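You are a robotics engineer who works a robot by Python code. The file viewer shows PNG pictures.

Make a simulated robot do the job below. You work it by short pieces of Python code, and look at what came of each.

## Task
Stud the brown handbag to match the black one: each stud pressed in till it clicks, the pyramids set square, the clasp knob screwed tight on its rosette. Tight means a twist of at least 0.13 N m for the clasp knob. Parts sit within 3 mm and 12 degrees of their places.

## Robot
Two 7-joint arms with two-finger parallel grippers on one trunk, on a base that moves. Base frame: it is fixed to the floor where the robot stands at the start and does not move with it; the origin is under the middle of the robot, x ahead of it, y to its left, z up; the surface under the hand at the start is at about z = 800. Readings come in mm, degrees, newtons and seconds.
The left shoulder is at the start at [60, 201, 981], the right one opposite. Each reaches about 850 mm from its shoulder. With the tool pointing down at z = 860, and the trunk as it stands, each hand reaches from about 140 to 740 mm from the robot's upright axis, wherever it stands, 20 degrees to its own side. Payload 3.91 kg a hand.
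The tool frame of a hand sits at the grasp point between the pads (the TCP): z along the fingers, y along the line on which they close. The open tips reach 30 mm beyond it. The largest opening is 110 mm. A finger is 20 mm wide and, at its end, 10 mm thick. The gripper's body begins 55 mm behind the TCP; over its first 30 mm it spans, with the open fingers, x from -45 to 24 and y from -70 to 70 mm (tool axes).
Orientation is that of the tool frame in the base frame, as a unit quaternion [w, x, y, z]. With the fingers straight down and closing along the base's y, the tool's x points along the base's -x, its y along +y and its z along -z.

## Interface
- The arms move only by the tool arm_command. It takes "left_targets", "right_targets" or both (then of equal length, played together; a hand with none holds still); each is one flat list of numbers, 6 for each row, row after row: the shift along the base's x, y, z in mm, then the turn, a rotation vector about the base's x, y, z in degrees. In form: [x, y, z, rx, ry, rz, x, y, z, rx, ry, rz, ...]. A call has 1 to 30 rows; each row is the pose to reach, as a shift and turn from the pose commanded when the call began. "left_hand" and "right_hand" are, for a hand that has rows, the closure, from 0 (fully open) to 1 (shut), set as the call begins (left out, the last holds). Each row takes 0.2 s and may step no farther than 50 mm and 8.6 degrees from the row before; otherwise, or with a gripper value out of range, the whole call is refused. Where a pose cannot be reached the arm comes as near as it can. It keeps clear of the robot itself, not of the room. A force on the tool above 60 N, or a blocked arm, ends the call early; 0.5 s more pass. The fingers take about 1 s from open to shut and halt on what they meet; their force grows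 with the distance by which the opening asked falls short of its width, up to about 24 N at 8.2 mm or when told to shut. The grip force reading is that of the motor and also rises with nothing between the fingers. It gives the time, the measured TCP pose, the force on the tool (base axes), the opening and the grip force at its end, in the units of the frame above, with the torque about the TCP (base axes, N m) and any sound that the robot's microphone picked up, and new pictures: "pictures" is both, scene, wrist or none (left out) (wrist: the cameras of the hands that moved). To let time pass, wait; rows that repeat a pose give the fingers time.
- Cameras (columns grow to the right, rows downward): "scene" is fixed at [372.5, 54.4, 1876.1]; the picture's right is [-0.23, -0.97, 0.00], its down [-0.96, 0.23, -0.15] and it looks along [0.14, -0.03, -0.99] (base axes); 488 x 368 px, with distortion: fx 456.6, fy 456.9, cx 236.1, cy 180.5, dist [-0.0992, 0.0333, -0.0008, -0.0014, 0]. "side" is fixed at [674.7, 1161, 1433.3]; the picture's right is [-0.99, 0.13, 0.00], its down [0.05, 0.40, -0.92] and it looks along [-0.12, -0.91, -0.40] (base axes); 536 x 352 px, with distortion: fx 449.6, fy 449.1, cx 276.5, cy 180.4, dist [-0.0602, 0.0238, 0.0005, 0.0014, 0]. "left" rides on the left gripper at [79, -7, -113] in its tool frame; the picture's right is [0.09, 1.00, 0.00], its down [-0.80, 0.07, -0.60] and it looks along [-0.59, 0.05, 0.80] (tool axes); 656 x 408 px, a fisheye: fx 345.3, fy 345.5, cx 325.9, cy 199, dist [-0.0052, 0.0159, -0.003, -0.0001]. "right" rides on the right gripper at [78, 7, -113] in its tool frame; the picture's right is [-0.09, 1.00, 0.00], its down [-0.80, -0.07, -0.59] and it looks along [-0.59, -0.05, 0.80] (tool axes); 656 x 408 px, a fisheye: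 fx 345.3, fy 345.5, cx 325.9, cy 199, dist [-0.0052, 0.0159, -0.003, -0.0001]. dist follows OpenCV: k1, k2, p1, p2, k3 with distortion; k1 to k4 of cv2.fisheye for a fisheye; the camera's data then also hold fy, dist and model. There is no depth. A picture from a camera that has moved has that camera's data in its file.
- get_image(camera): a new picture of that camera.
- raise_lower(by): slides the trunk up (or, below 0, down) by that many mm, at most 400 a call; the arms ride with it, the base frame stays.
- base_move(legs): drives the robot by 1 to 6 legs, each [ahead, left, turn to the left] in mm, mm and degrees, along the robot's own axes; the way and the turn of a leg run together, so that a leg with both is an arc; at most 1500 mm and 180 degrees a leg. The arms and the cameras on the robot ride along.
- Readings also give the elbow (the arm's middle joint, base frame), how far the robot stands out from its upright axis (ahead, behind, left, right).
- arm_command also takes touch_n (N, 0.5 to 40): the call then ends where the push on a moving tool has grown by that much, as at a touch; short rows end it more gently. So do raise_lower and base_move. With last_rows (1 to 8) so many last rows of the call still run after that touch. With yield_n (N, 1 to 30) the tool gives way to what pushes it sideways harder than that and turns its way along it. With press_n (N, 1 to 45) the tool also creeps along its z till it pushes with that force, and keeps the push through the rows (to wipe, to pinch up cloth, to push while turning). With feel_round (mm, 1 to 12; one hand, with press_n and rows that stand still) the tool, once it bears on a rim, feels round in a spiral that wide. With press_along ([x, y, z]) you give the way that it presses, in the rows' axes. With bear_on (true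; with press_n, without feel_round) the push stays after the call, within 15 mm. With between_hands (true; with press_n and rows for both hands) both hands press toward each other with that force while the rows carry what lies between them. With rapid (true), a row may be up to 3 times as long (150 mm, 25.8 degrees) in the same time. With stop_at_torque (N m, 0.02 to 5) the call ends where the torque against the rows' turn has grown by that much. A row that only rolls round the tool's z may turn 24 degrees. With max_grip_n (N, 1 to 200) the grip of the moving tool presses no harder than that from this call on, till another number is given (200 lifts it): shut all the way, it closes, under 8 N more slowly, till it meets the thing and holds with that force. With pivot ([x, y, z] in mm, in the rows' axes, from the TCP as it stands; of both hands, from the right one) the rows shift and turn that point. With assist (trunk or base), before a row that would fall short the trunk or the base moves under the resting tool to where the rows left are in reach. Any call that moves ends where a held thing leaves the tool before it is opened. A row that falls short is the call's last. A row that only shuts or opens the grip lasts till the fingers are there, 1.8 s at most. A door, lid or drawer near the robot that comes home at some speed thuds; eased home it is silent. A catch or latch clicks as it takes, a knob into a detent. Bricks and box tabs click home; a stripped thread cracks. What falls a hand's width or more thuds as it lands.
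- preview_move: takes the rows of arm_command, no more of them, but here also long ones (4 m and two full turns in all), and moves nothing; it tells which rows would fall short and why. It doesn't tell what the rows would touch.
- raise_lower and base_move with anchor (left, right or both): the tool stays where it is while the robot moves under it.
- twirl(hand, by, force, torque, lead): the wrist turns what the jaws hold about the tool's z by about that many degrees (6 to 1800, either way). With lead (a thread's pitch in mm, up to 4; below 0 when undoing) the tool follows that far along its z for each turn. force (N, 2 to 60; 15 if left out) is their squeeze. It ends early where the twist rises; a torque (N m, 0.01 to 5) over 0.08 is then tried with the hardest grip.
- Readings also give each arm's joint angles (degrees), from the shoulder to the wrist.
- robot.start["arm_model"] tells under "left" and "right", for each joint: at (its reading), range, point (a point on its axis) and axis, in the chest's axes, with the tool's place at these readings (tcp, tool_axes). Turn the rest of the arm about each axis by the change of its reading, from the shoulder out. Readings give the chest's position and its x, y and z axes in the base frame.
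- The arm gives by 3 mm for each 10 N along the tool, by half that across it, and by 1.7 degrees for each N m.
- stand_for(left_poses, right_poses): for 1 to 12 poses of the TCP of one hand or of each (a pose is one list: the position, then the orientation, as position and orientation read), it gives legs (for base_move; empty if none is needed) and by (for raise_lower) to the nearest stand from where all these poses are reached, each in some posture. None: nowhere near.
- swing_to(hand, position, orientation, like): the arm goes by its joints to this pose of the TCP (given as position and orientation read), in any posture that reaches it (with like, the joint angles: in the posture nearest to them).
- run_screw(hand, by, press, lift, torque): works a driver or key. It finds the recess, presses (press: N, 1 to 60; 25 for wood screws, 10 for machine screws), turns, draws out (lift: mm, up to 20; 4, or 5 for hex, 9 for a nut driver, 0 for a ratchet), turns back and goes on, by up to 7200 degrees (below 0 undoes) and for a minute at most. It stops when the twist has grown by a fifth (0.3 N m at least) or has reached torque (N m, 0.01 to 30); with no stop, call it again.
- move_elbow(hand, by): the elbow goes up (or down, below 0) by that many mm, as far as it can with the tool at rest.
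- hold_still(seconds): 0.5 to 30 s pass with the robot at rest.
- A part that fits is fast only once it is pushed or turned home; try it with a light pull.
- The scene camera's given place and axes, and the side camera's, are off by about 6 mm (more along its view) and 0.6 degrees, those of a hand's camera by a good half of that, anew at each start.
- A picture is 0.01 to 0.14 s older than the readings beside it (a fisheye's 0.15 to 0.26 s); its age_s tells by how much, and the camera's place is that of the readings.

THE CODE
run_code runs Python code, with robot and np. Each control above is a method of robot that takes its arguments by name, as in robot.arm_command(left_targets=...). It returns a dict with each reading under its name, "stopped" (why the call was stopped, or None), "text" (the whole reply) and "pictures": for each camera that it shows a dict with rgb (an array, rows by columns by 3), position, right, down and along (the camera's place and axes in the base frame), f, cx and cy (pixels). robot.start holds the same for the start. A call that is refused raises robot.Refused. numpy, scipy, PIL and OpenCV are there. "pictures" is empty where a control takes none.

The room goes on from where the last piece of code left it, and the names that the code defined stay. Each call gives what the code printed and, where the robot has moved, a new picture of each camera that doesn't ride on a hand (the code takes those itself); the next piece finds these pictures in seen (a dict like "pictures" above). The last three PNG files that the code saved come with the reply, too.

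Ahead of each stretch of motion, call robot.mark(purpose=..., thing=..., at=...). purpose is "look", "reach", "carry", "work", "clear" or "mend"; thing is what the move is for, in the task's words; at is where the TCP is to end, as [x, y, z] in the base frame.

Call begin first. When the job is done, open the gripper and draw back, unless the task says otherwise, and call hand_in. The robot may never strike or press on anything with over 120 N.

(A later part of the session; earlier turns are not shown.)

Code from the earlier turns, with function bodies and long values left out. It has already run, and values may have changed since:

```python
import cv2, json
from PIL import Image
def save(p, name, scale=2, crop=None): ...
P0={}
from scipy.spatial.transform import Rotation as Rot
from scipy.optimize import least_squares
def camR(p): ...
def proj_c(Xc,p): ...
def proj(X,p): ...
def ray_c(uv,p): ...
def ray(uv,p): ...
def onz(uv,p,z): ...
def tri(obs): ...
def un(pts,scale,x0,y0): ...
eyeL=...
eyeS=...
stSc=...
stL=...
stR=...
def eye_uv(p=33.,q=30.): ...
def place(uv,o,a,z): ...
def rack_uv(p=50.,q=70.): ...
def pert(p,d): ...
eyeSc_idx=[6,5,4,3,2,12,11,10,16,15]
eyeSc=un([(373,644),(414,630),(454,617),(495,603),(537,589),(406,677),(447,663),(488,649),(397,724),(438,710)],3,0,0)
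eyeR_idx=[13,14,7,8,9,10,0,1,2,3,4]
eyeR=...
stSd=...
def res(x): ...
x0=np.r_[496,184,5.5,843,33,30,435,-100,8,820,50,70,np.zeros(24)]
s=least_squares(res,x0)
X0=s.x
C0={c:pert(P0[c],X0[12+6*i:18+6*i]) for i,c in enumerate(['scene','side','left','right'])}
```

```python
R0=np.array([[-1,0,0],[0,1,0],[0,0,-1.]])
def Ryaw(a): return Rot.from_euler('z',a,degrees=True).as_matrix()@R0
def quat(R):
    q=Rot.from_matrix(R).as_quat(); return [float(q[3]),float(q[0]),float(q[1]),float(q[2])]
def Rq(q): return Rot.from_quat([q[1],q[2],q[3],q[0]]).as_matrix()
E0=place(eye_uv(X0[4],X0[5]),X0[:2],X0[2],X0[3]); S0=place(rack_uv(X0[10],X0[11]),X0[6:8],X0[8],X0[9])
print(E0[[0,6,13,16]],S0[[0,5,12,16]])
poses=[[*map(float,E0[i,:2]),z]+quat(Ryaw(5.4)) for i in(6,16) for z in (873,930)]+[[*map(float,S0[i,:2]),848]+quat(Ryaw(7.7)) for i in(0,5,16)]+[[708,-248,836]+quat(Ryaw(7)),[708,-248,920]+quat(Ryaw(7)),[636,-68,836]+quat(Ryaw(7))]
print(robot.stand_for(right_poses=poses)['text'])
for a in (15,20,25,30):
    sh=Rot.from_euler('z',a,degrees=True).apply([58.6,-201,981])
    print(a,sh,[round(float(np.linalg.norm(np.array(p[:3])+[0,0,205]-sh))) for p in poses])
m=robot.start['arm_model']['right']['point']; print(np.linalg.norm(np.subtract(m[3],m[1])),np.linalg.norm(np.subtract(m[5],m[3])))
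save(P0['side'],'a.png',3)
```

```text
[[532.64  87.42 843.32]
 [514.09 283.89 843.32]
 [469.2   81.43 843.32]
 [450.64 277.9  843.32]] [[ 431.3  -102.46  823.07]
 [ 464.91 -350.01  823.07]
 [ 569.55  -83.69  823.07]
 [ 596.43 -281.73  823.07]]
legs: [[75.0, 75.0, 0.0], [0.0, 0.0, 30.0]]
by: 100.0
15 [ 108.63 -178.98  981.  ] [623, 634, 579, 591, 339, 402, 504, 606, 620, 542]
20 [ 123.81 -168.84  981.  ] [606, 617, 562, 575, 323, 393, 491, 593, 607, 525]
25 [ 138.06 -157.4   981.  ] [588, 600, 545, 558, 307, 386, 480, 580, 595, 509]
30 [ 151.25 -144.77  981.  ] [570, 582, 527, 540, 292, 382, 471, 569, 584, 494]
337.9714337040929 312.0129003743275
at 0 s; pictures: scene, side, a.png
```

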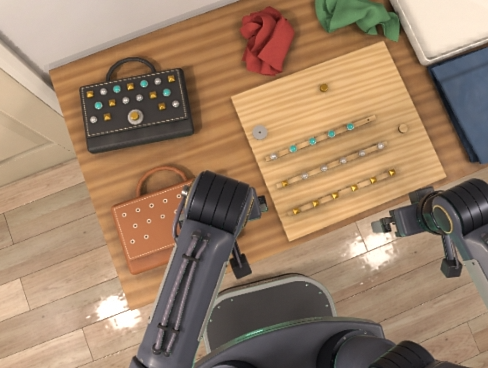

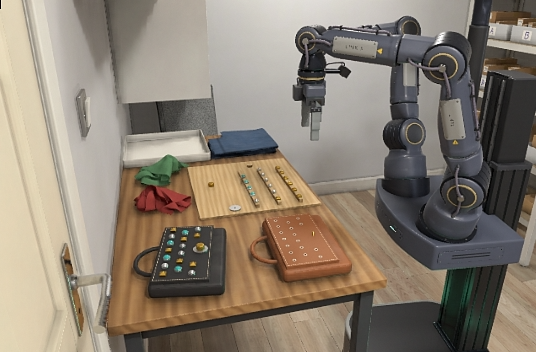

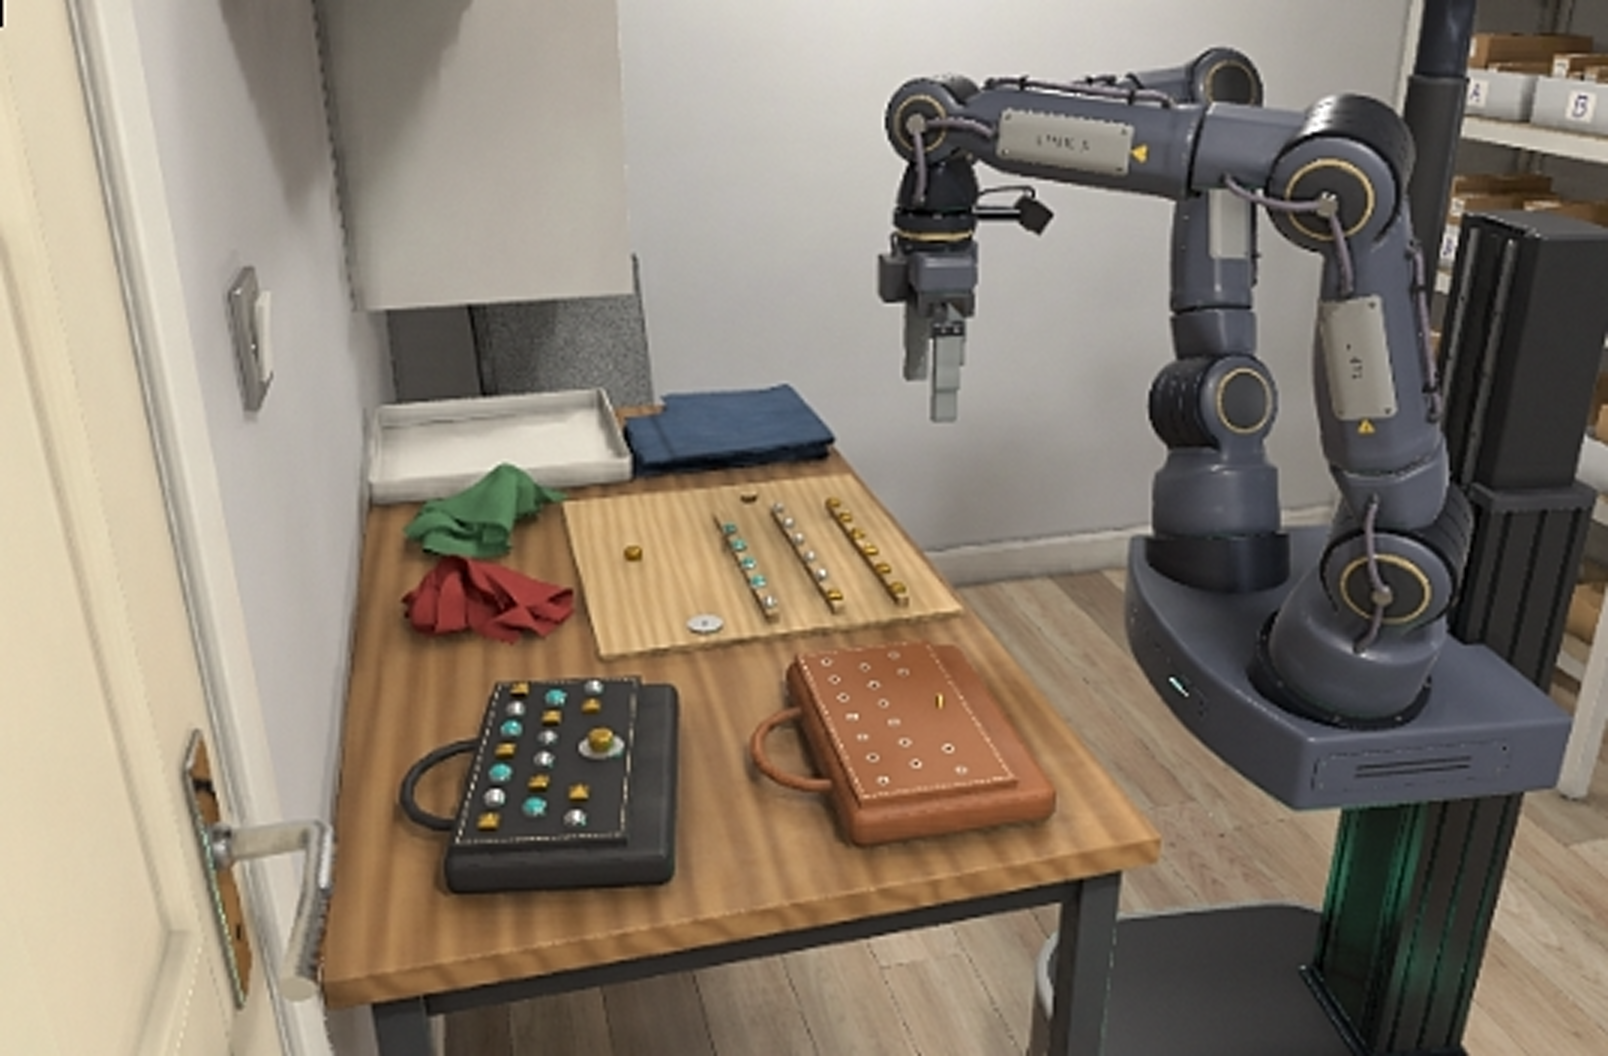

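```python
robot.mark(purpose='reach',thing='first pyramid stud',at=[440,-65,1064])
r=robot.base_move(legs=[[0,0,28]])
print(r['text'])
ST=r
def relrow(st,hand,pos,R):
    p=np.array(st[hand+'_position']); Rc=Rq(st[hand+'_orientation'])
    return list(map(float,np.r_[np.array(pos)-p, np.degrees(Rot.from_matrix(R@Rc.T).as_rotvec())]))
rows=[]
for p in [(431,-102,848),(514,284,930),(514,284,873),(465,-350,848),(596,-282,848),(451,278,873),(708,-248,920),(708,-248,836)]:
    rows+=relrow(ST,'right',p,Ryaw(6))
print(robot.preview_move(right_targets=rows)['text'])
PICS=[]
def shot(c='right'):
    g=robot.get_image(camera=c); return g['pictures'][c],g
pR1,g=shot('right'); print(g['text']); pL1,g=shot('left')
save(pR1,'a.png',2); save(pL1,'b.png',2)
```

```text
time: 1.7
left_position: [359.3, 264.5, 1114.7]
left_orientation: [0.0, -0.24, 0.971, 0.001]
left_wrist_force: [0.1, 0.3, 0.5]
left_torque: [-0.02, -0.01, 0.0]
left_width: 110.2
left_finger_force: 0.0
left_joint angles: [-33.9, 24.7, -1.7, 71.8, -16.1, 94.3, 32.6]
left_elbow: [47.7, 286.1, 1295.5]
right_position: [440.1, -67.4, 1064.0]
right_orientation: [-0.001, -0.24, 0.971, -0.001]
right_wrist_force: [0.0, 0.6, -0.5]
right_torque: [0.0, -0.01, 0.03]
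right_width: 110.2
right_finger_force: 0.0
right_joint angles: [-12.0, -1.6, -4.4, 99.8, -20.1, 84.9, 10.0]
right_elbow: [193.5, -258.7, 1295.8]
trunk travel left (down, up): [-425.0, 165.0]
robot x, y, heading: [-0.3, -0.2, 27.9]
stands out: [493.0, 287.0, 308.0, 386.0]
chest position: [2.4, -0.0, 980.4]
chest axes: [[0.8835, 0.4684, -0.0014], [-0.4684, 0.8835, 0.0003], [0.0014, 0.0004, 1.0]]
every row is in reach
taken
at 2 s; pictures: scene, side, a.png, b.png
```

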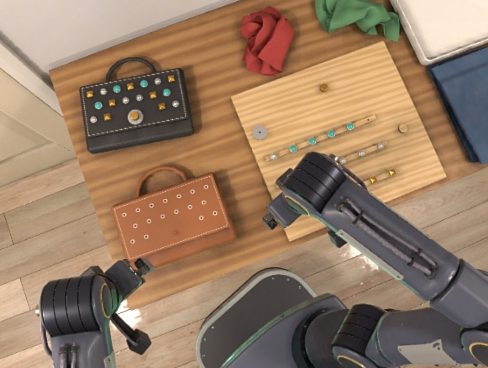

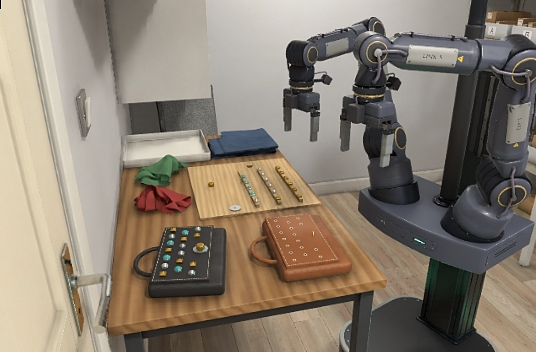

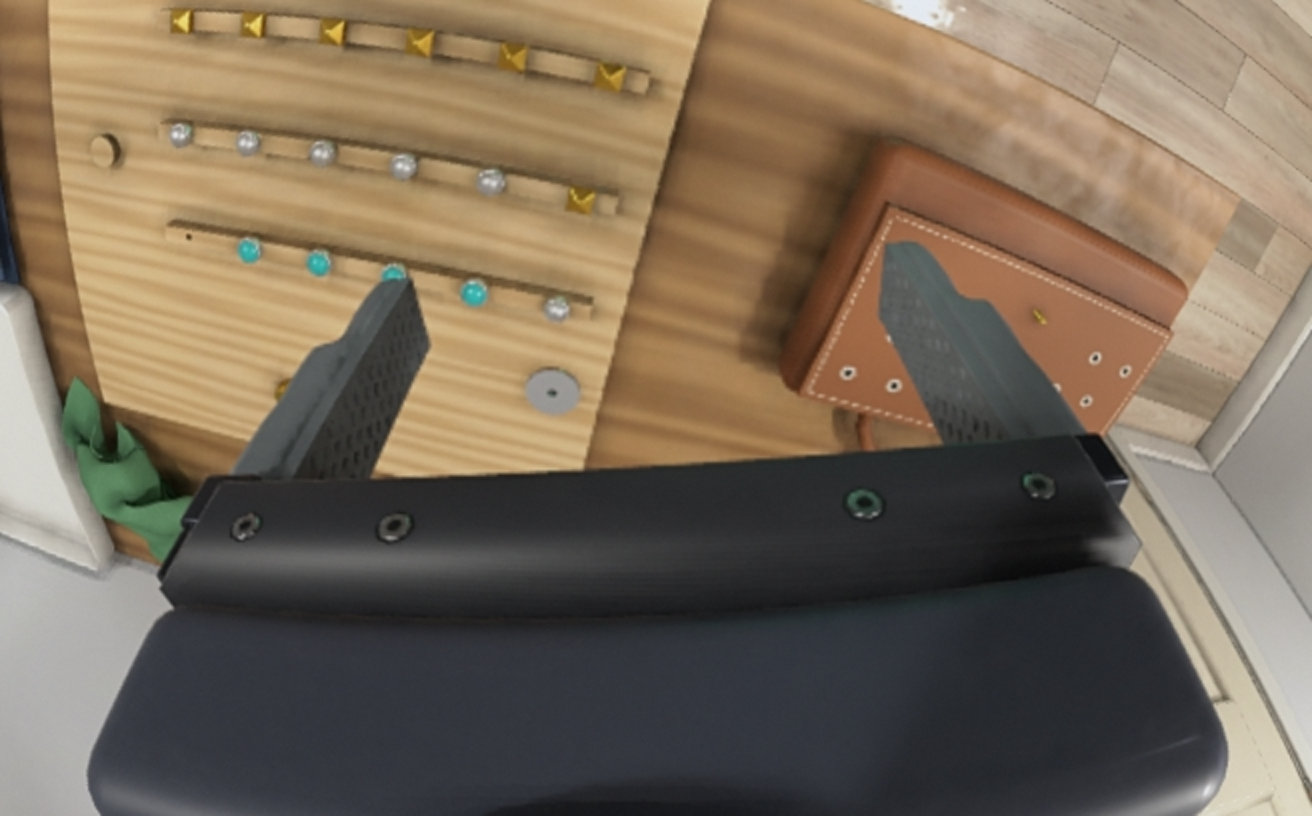

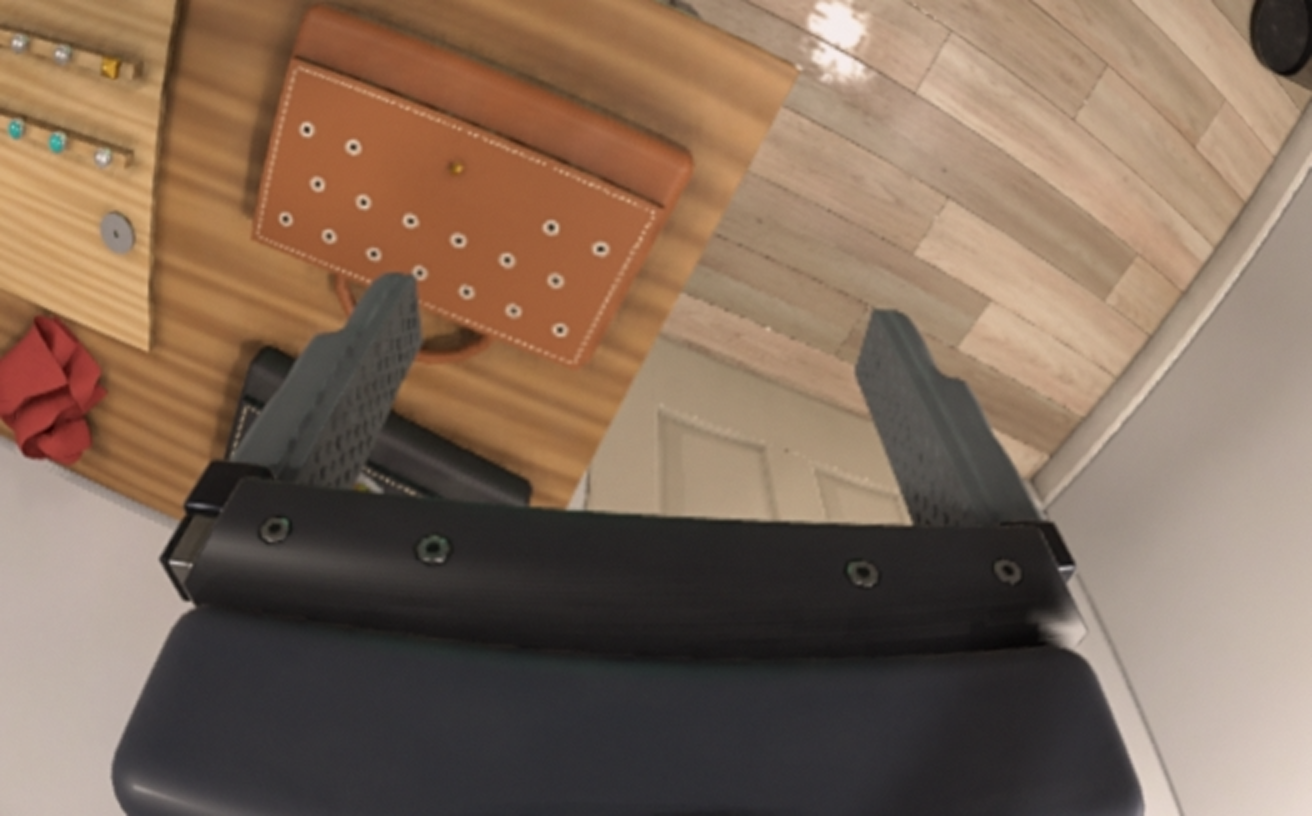

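```python
PICS=[dict(p=P0['right'],pos=np.array(robot.start['right_position']),R=Rq(robot.start['right_orientation']),tag='start',cmd=None),
      dict(p=pR1,pos=np.array(ST['right_position']),R=Rq(ST['right_orientation']),tag='turned',cmd=None)]
pS1=seen['scene']
CMD={h:[np.array(ST[h+'_position'],float),Rq(ST[h+'_orientation'])] for h in('left','right')}
CMD['right'][1]=Ryaw(27.8)
LOG=[]
def rows_of(hand,path):
    p0,Rc=CMD[hand]; out=[]
    for p,R in path: out+=list(map(float,np.r_[np.array(p)-p0,np.degrees(Rot.from_matrix(R@Rc.T).as_rotvec())]))
    return out
def line(p0,Ra,p1,Rb,n,ease=True):
    rv=Rot.from_matrix(Rb@Ra.T).as_rotvec(); out=[]
    for i in range(1,n+1):
        t=i/n
        if ease: t=0.35*t+0.65*(3*t*t-2*t**3)
        out.append((np.array(p0)+(np.array(p1)-p0)*t,Rot.from_rotvec(rv*t).as_matrix()@Ra))
    return out
def brief(r,hand='right'):
    R=Rq(r[hand+'_orientation']); e=np.degrees(Rot.from_matrix(R@CMD[hand][1].T).as_rotvec())
    extra=[l for l in r['text'].split('\n') if not l.startswith(('left_','right_','time','trunk','robot x','stands','chest'))]
    print('t',r['time'],'pos',r[hand+'_position'],'cmd',CMD[hand][0],'dR',e,'F',r[hand+'_wrist_force'],'T',r[hand+'_torque'],'w',r[hand+'_width'],'g',r[hand+'_finger_force'],'stop',r['stopped'],extra)
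def go(path=None,lpath=None,width=None,lwidth=None,quiet=False,**kw):
    global ST
    a={}
    if path is not None:
        a['right_targets']=rows_of('right',path)
        if width is not None: a['right_hand']=float(np.clip(1-width/110.,0,1))
    if lpath is not None:
        a['left_targets']=rows_of('left',lpath)
        if lwidth is not None: a['left_hand']=float(np.clip(1-lwidth/110.,0,1))
    r=robot.arm_command(**a,**kw); ST=r
    if path is not None: CMD['right']=[np.array(path[-1][0],float),path[-1][1]]
    if lpath is not None: CMD['left']=[np.array(lpath[-1][0],float),lpath[-1][1]]
    LOG.append(dict(r={k:v for k,v in r.items() if k!='pictures'},cmd=CMD['right'][0].copy()))
    if not quiet: brief(r,'right' if path is not None else 'left')
    return r
def snap(tag):
    p,g=shot('right')
    PICS.append(dict(p=p,pos=np.array(ST['right_position']),R=Rq(ST['right_orientation']),tag=tag,cmd=[CMD['right'][0].copy(),CMD['right'][1].copy()],w=ST['right_width']))
    return p
# left park pose
RL=Rot.from_euler('z',15,degrees=True).as_matrix()@Rot.from_euler('x',-42,degrees=True).as_matrix()@R0
pLp=np.array([395,440,1000.])
camL=dict(P0['left']); Rs=Rq(robot.start['left_orientation']); T=RL@Rs.T
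for k in('right','down','along'): camL[k]=T@P0['left'][k]
camL['position']=pLp+T@(P0['left']['position']-robot.start['left_position'])
print(proj(E0[[0,6,13,16]],camL))
lp=line(*CMD['left'],pLp,RL,9); rp=line(*CMD['right'],np.array([431.3,-102.5,885]),Ryaw(7.7),9)
print(robot.preview_move(left_targets=rows_of('left',lp),right_targets=rows_of('right',rp))['text'])
```

```text
[[203.18  58.78]
 [292.83 118.77]
 [205.77  17.16]
 [303.1   66.13]]
every row is in reach
at 2 s; pictures: scene, side
```

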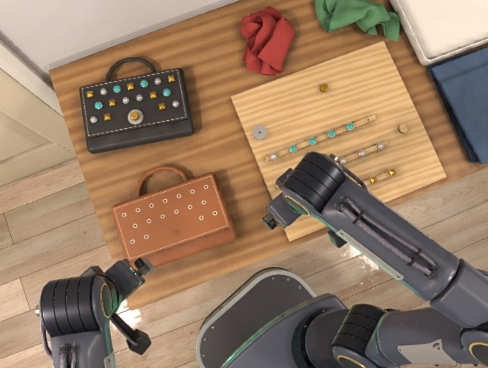

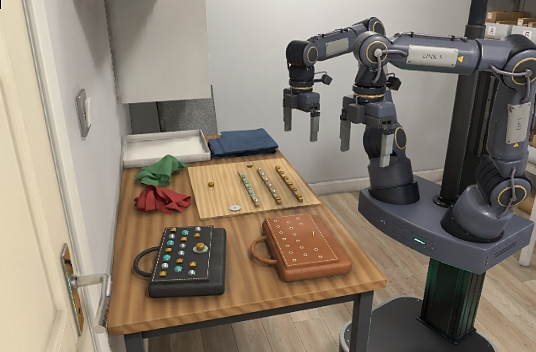

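```python
robot.mark(purpose='reach',thing='first pyramid stud',at=[431,-102,850])
r=go(rp,lp,width=28)
print(r['text'])
p=snap('hover s0'); save(p,'a.png',2); save(p,'b.png',8,(250,70,410,210))
pL2,g=shot('left'); save(pL2,'c.png',2)
```

```text
t 4.5 pos [431.7, -104.2, 886.3] cmd [ 431.3 -102.5  885. ] dR [0.11 0.01 0.21] F [0.5, 0.0, -0.6] T [0.0, -0.01, 0.0] w 27.7 g 0.1 stop None ["left joints allow a turn about the tool's z of: [180.0, -200.0]", "right joints allow a turn about the tool's z of: [150.0, -200.0]"]
time: 4.5
left_position: [395.0, 439.7, 999.3]
left_orientation: [0.046, -0.123, 0.925, -0.355]
left_wrist_force: [0.0, 0.7, -0.9]
left_torque: [-0.03, 0.0, -0.01]
left_width: 110.2
left_finger_force: 0.0
left_joint angles: [9.0, 40.7, 3.2, 58.1, 17.8, 92.7, -18.6]
left_elbow: [96.9, 414.0, 1211.4]
right_position: [431.7, -104.2, 886.3]
right_orientation: [0.0, -0.069, 0.998, 0.001]
right_wrist_force: [0.5, 0.0, -0.6]
right_torque: [0.0, -0.01, 0.0]
right_width: 27.7
right_finger_force: 0.1
right_joint angles: [-2.2, 6.3, -13.3, 123.8, -24.4, 48.7, 25.0]
right_elbow: [231.8, -231.9, 1296.6]
left joints allow a turn about the tool's z of: [180.0, -200.0]
right joints allow a turn about the tool's z of: [150.0, -200.0]
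trunk travel left (down, up): [-425.0, 165.0]
robot x, y, heading: [-0.3, -0.2, 27.9]
stands out: [634.0, 287.0, 391.0, 379.0]
chest position: [2.6, 0.4, 980.4]
chest axes: [[0.8835, 0.4684, -0.0018], [-0.4684, 0.8835, 0.0], [0.0016, 0.0009, 1.0]]
at 5 s; pictures: scene, side, a.png, b.png, c.png
```

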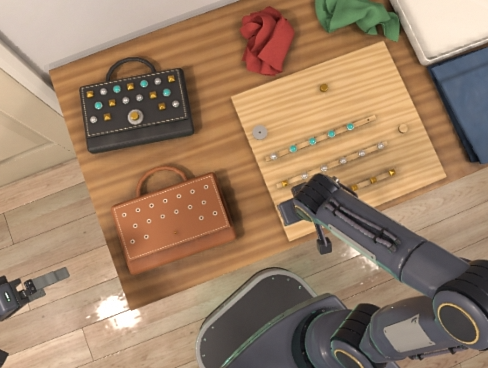

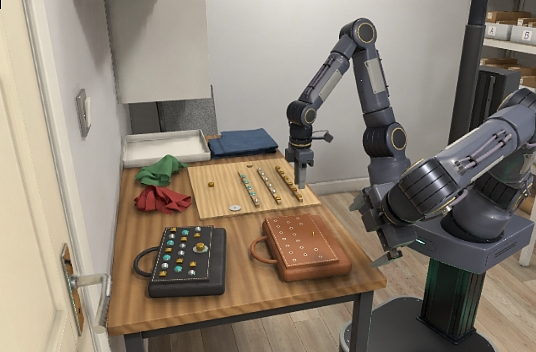

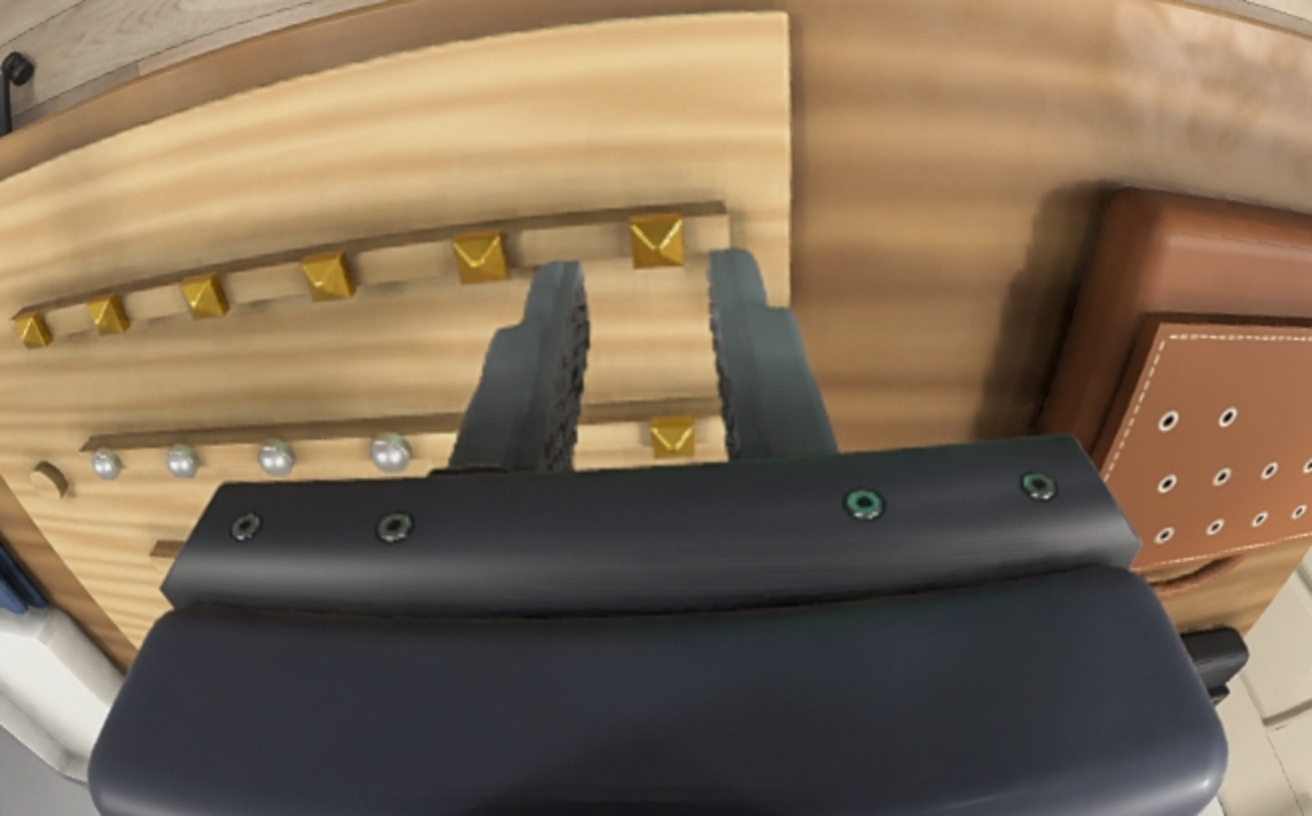

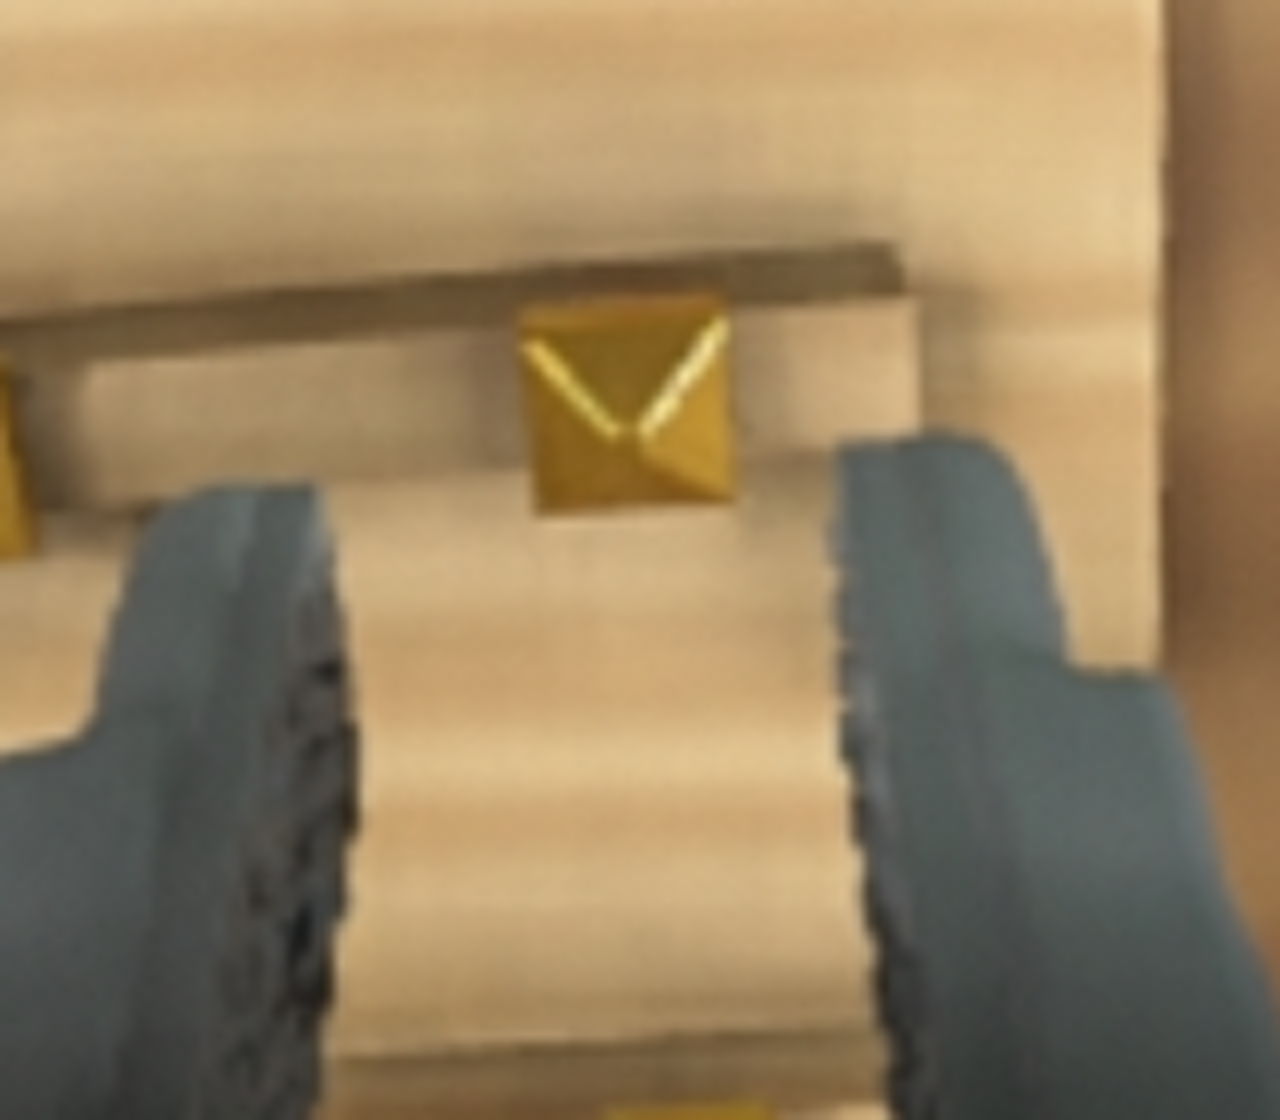

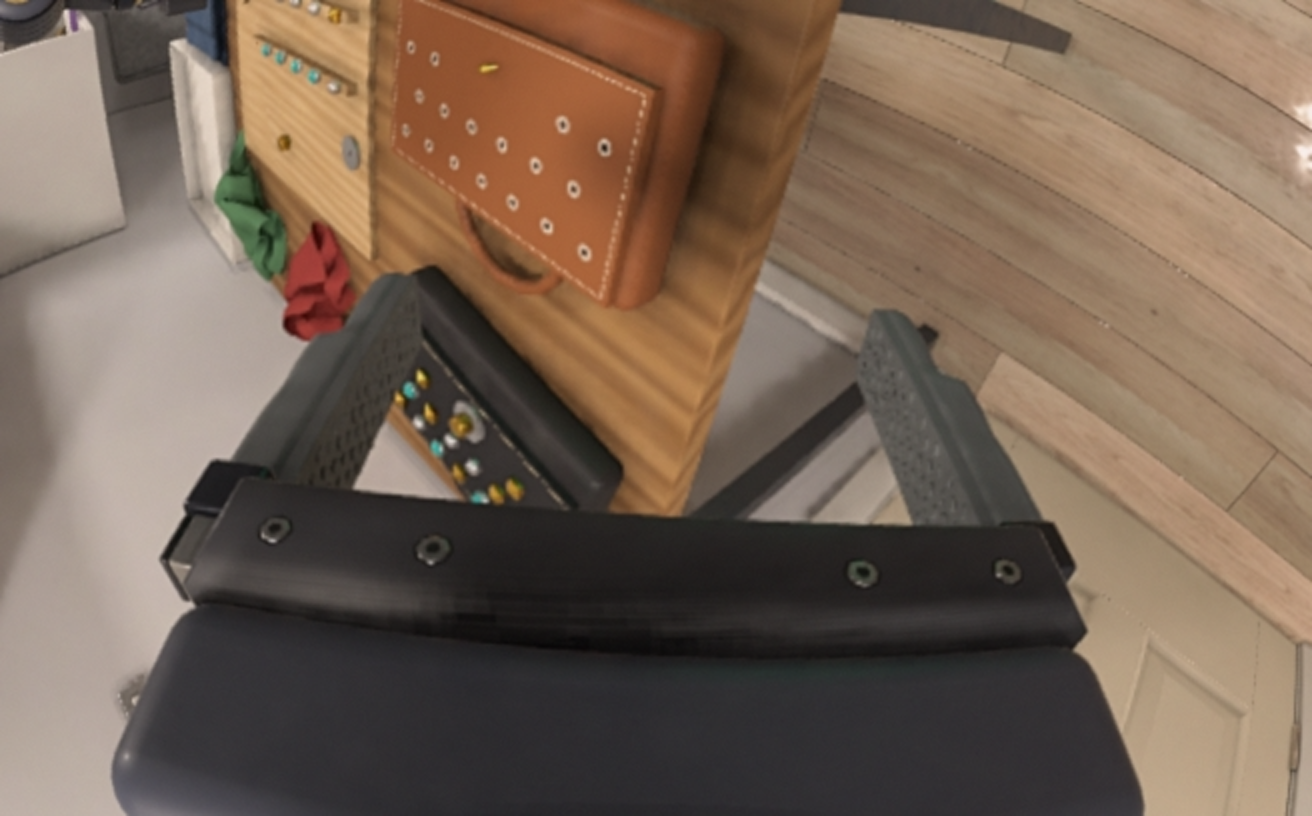

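```python
def avgshot(c='right',n=4):
    ps=[robot.get_image(camera=c)['pictures'][c] for i in range(n)]
    q=dict(ps[-1]); q['rgbf']=np.mean([a['rgb'].astype(np.float32) for a in ps],0); q['rgb']=np.clip(q['rgbf']+.5,0,255).astype(np.uint8)
    return q,ps
q,ps=avgshot()
print([np.abs(a['rgb'].astype(float)-ps[0]['rgb']).mean() for a in ps],[a['position'] for a in ps])
PICS[-1]['p']=q
for e in PICS:
    print(e['R'].T@(e['p']['position']-e['pos']), (camR(e['p'])@e['R']).round(4).tolist())
save(q,'a.png',7,(0,100,220,260)); save(P0['right'],'b.png',6,(160,110,500,250)); save(pL2,'c.png',8,(110,0,270,110))
```

```text
[np.float64(0.0), np.float64(8.735664006456242), np.float64(0.9474869978479197), np.float64(0.9093087438227323)] [array([ 354.2, -108. ,  999.1]), array([ 354.2, -108. ,  999.1]), array([ 354.2, -108. ,  999.1]), array([ 354.2, -108. ,  999.1])]
[  79.23    6.2  -112.94] [[-0.0882, 0.9961, -0.0026], [-0.8006, -0.0725, -0.5948], [-0.5926, -0.0504, 0.8039]]
[  77.07    6.59 -112.72] [[-0.0844, 0.9964, -0.0022], [-0.8019, -0.0692, -0.5934], [-0.5914, -0.0484, 0.8049]]
[  77.27    7.13 -112.8 ] [[-0.0861, 0.9963, -0.001], [-0.8012, -0.0699, -0.5942], [-0.5921, -0.0504, 0.8043]]
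at 5 s; pictures: a.png, c.png
```

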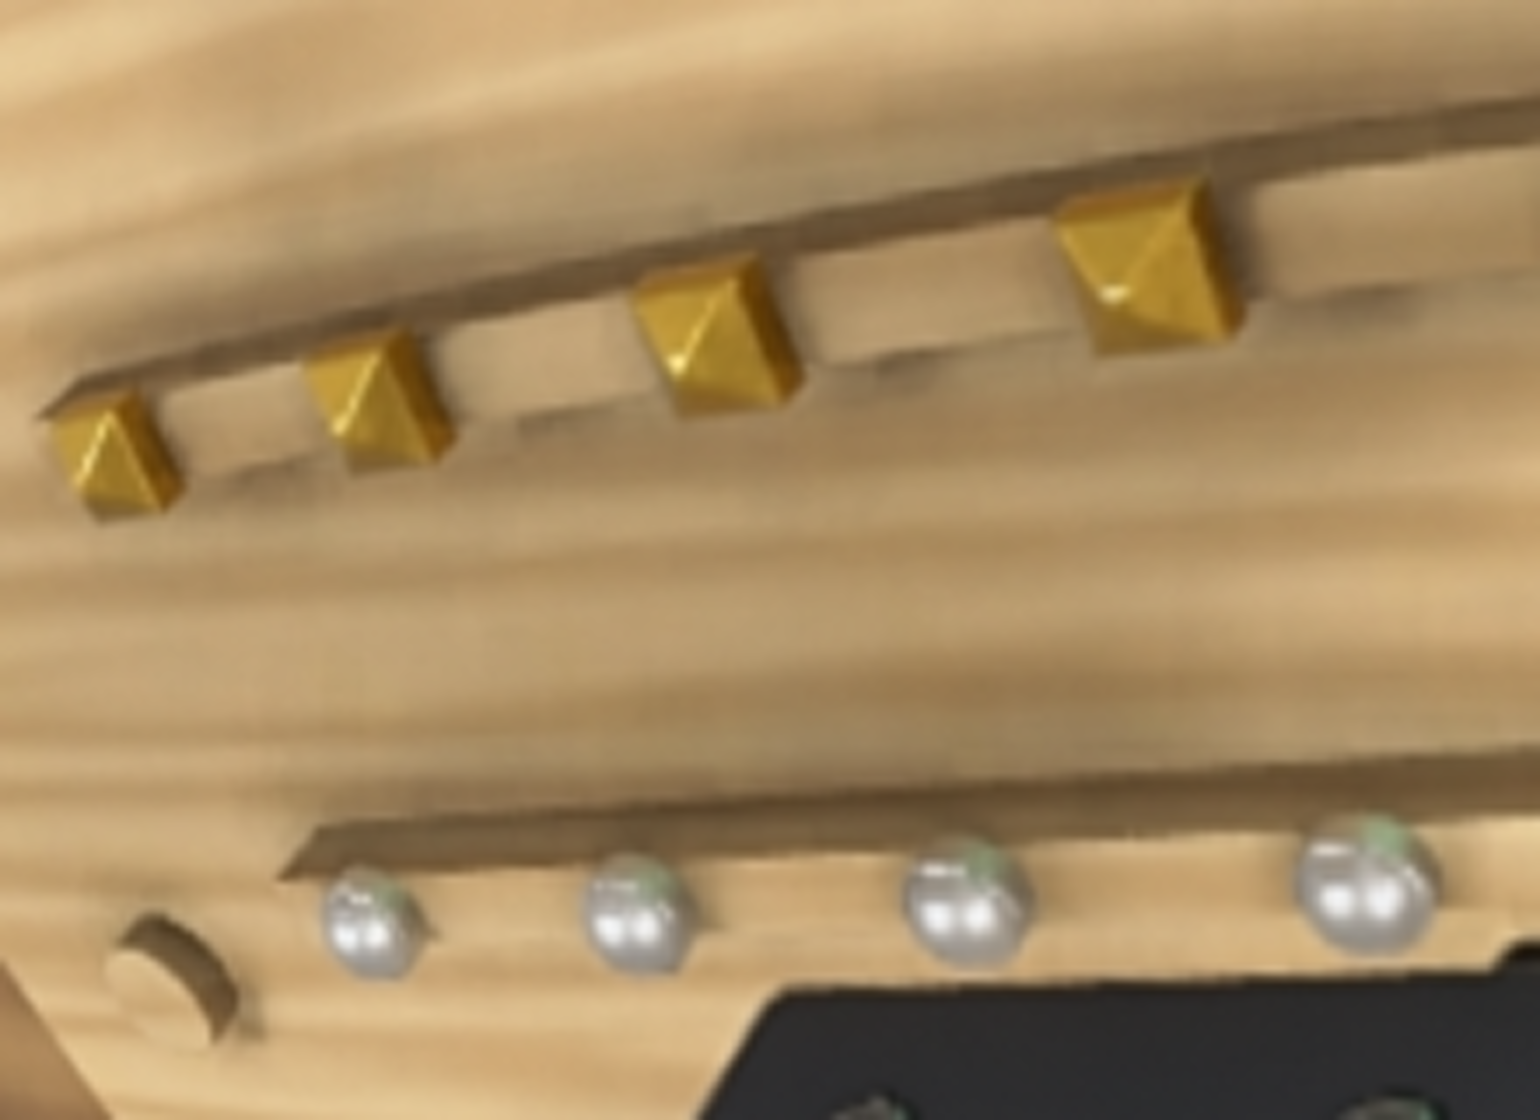

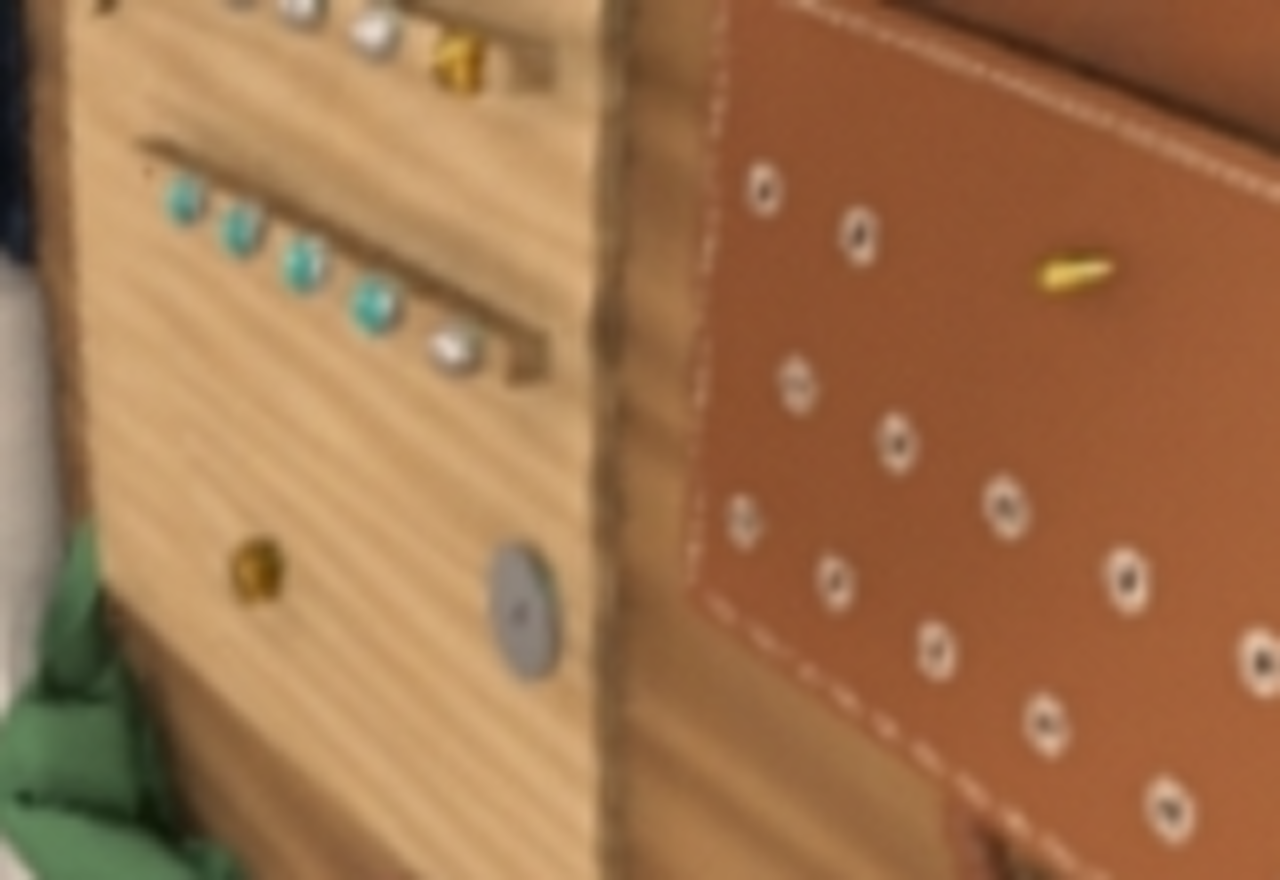

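```python
from scipy.ndimage import map_coordinates, gaussian_filter
from scipy.spatial import ConvexHull
KIND=['P']*7+['D']*6+['T']*4
def imf(p): return p['rgbf'] if 'rgbf' in p else p['rgb'].astype(np.float32)
def ring_find(p,cam,X,search=4.):
    """pixel of an eyelet's centre, near the world point X; and the match"""
    st=0.25; n=int((search+7)/st); g=np.arange(-n,n+1)*st
    gx,gy=np.meshgrid(g,g,indexing='ij'); W=np.c_[X[0]+gx.ravel(),X[1]+gy.ravel(),np.full(gx.size,X[2])]
    uv=proj(W,cam); im=imf(p); ch=im.mean(2)
    if uv[:,0].min()<0 or uv[:,1].min()<0 or uv[:,0].max()>im.shape[1]-1 or uv[:,1].max()>im.shape[0]-1:
        c=proj(X,cam)[0]
        if not(6<c[0]<im.shape[1]-6 and 6<c[1]<im.shape[0]-6): return None,0
    patch=map_coordinates(ch,[uv[:,1],uv[:,0]],order=3,mode='nearest').reshape(gx.shape).astype(np.float32)
    m=int(6/st); t=np.arange(-m,m+1)*st; rr=np.hypot(*np.meshgrid(t,t))
    mmpp=np.linalg.norm(cam['position']-X)/cam['f']
    T=gaussian_filter(np.where(rr<1.9,0.1,np.where(rr<4.3,1.,0.42)),0.7*mmpp/st).astype(np.float32)
    cc=cv2.matchTemplate(patch,T,cv2.TM_CCOEFF_NORMED); i,j=np.unravel_index(cc.argmax(),cc.shape)
    if min(i,j)==0 or i==cc.shape[0]-1 or j==cc.shape[1]-1: return None,0
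    di=0.5*(cc[i-1,j]-cc[i+1,j])/(cc[i-1,j]-2*cc[i,j]+cc[i+1,j]); dj=0.5*(cc[i,j-1]-cc[i,j+1])/(cc[i,j-1]-2*cc[i,j]+cc[i,j+1])
    Y=np.array([X[0]+(i+di+m-n)*st,X[1]+(j+dj+m-n)*st,X[2]])
    return proj(Y,cam)[0],float(cc[i,j])
def blob(p,c,rad,kind,thr=None,U=6):
    im=imf(p); x0=int(round(c[0]-rad*2)); y0=int(round(c[1]-rad*2)); n=int(rad*4)+1
    if c[0]<rad or c[1]<rad or c[0]>im.shape[1]-rad or c[1]>im.shape[0]-rad: return None
    pad=np.pad(im,((n,n),(n,n),(0,0)),mode='edge')[y0+n:y0+2*n,x0+n:x0+2*n]
    b=cv2.resize(pad,None,fx=U,fy=U,interpolation=cv2.INTER_CUBIC)
    ratio=(b[...,2]+2)/(b[...,0]+2)
    if kind=='P': m=(ratio<(thr or 0.38))&(b[...,0]>50)
    else: m=(ratio>(thr or 0.78))&(b.max(2)>70)
    m=cv2.morphologyEx(m.astype(np.uint8),cv2.MORPH_OPEN,np.ones((5,5),np.uint8))
    m=cv2.morphologyEx(m,cv2.MORPH_CLOSE,np.ones((15,15),np.uint8))
    nl,lab,stt,cen=cv2.connectedComponentsWithStats(m)
    if nl<2: return None
    cc=(np.array(c)-[x0,y0]+.5)*U-.5
    k=[i for i in range(1,nl) if stt[i,4]>0.3*(rad*U)**2]
    if not k: return None
    k=min(k,key=lambda i:np.linalg.norm(cen[i]-cc))
    cn=cv2.findContours((lab==k).astype(np.uint8),cv2.RETR_EXTERNAL,cv2.CHAIN_APPROX_NONE)[0][0]
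    h=cv2.convexHull(cn)[:,0,:].astype(float)
    return (h+.5)/U-.5+[x0,y0]
def polyc(h):
    x,y=h[:,0],h[:,1]; x1,y1=np.roll(x,-1),np.roll(y,-1); cr=x*y1-x1*y; A=cr.sum()/2
    return np.array([((x+x1)*cr).sum(),((y+y1)*cr).sum()])/(6*A),abs(A)
def draw(p,polys=(),pts=(),name='a.png',scale=3,crop=None,polys2=(),pts2=()):
    im=p['rgb']; x0,y0=(crop[0],crop[1]) if crop else (0,0)
    if crop: im=im[crop[1]:crop[3],crop[0]:crop[2]]
    im=cv2.resize(np.ascontiguousarray(im),None,fx=scale,fy=scale,interpolation=cv2.INTER_CUBIC)
    f=lambda h:np.round(((np.atleast_2d(h)-[x0,y0]+.5)*scale-.5)*16).astype(np.int32)
    for hs,col in((polys,(255,0,255)),(polys2,(0,0,255))):
        for h in hs: cv2.polylines(im,[f(h)],True,col,1,cv2.LINE_AA,4)
    for ps_,col in((pts,(255,0,255)),(pts2,(0,255,0))):
        for q_ in ps_: cv2.circle(im,tuple(int(v) for v in f(q_)[0]),28,col,-1,cv2.LINE_AA,4)
    Image.fromarray(im).save(name)
def he(p,d):
    """camera corrected by a mount error d given in the camera's own axes"""
    R=camR(p); q=dict(p); q['position']=p['position']+R.T@d[:3]
    Rn=Rot.from_rotvec(np.radians(d[3:6])).as_matrix().T@R
    q['right'],q['down'],q['along']=Rn; return q
Rr=camR(P0['right']); dR0=np.r_[Rr@X0[30:33],Rr@X0[33:36]]
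for k,e in enumerate(PICS):
    cam=he(e['p'],dR0); hs=[]; e['st']={}; e['ey']={}
    for i in range(17):
        c=proj(S0[i],cam)[0]; rad=9*345/np.linalg.norm(S0[i]-cam['position'])
        h=blob(e['p'],c,rad,KIND[i]) if c[1]<240 else None
        if h is not None: hs.append(h); e['st'][i]=h
        u,sc=ring_find(e['p'],cam,E0[i])
        if sc>0.7: e['ey'][i]=u
    print(k,list(e['st']),list(e['ey']))
    draw(e['p'],hs,list(e['ey'].values()),'abc'[k]+'.png',3,(0,0,656,290),pts2=list(proj(S0,cam)))
```

```text
0 [0, 1, 2, 3, 4, 5, 7, 8, 9, 10, 11, 13, 14, 15, 16] [0, 1, 2, 3, 4, 7, 8, 9, 10, 13, 14]
1 [0, 1, 2, 6, 7, 8, 9, 10, 11, 12, 13, 14, 15, 16] []
2 [0, 1, 2, 3, 4, 5, 6, 7, 8, 9, 10, 11] [1, 2, 3, 4, 7, 8, 9, 13, 14]
at 5 s; pictures: a.png, b.png, c.png
```

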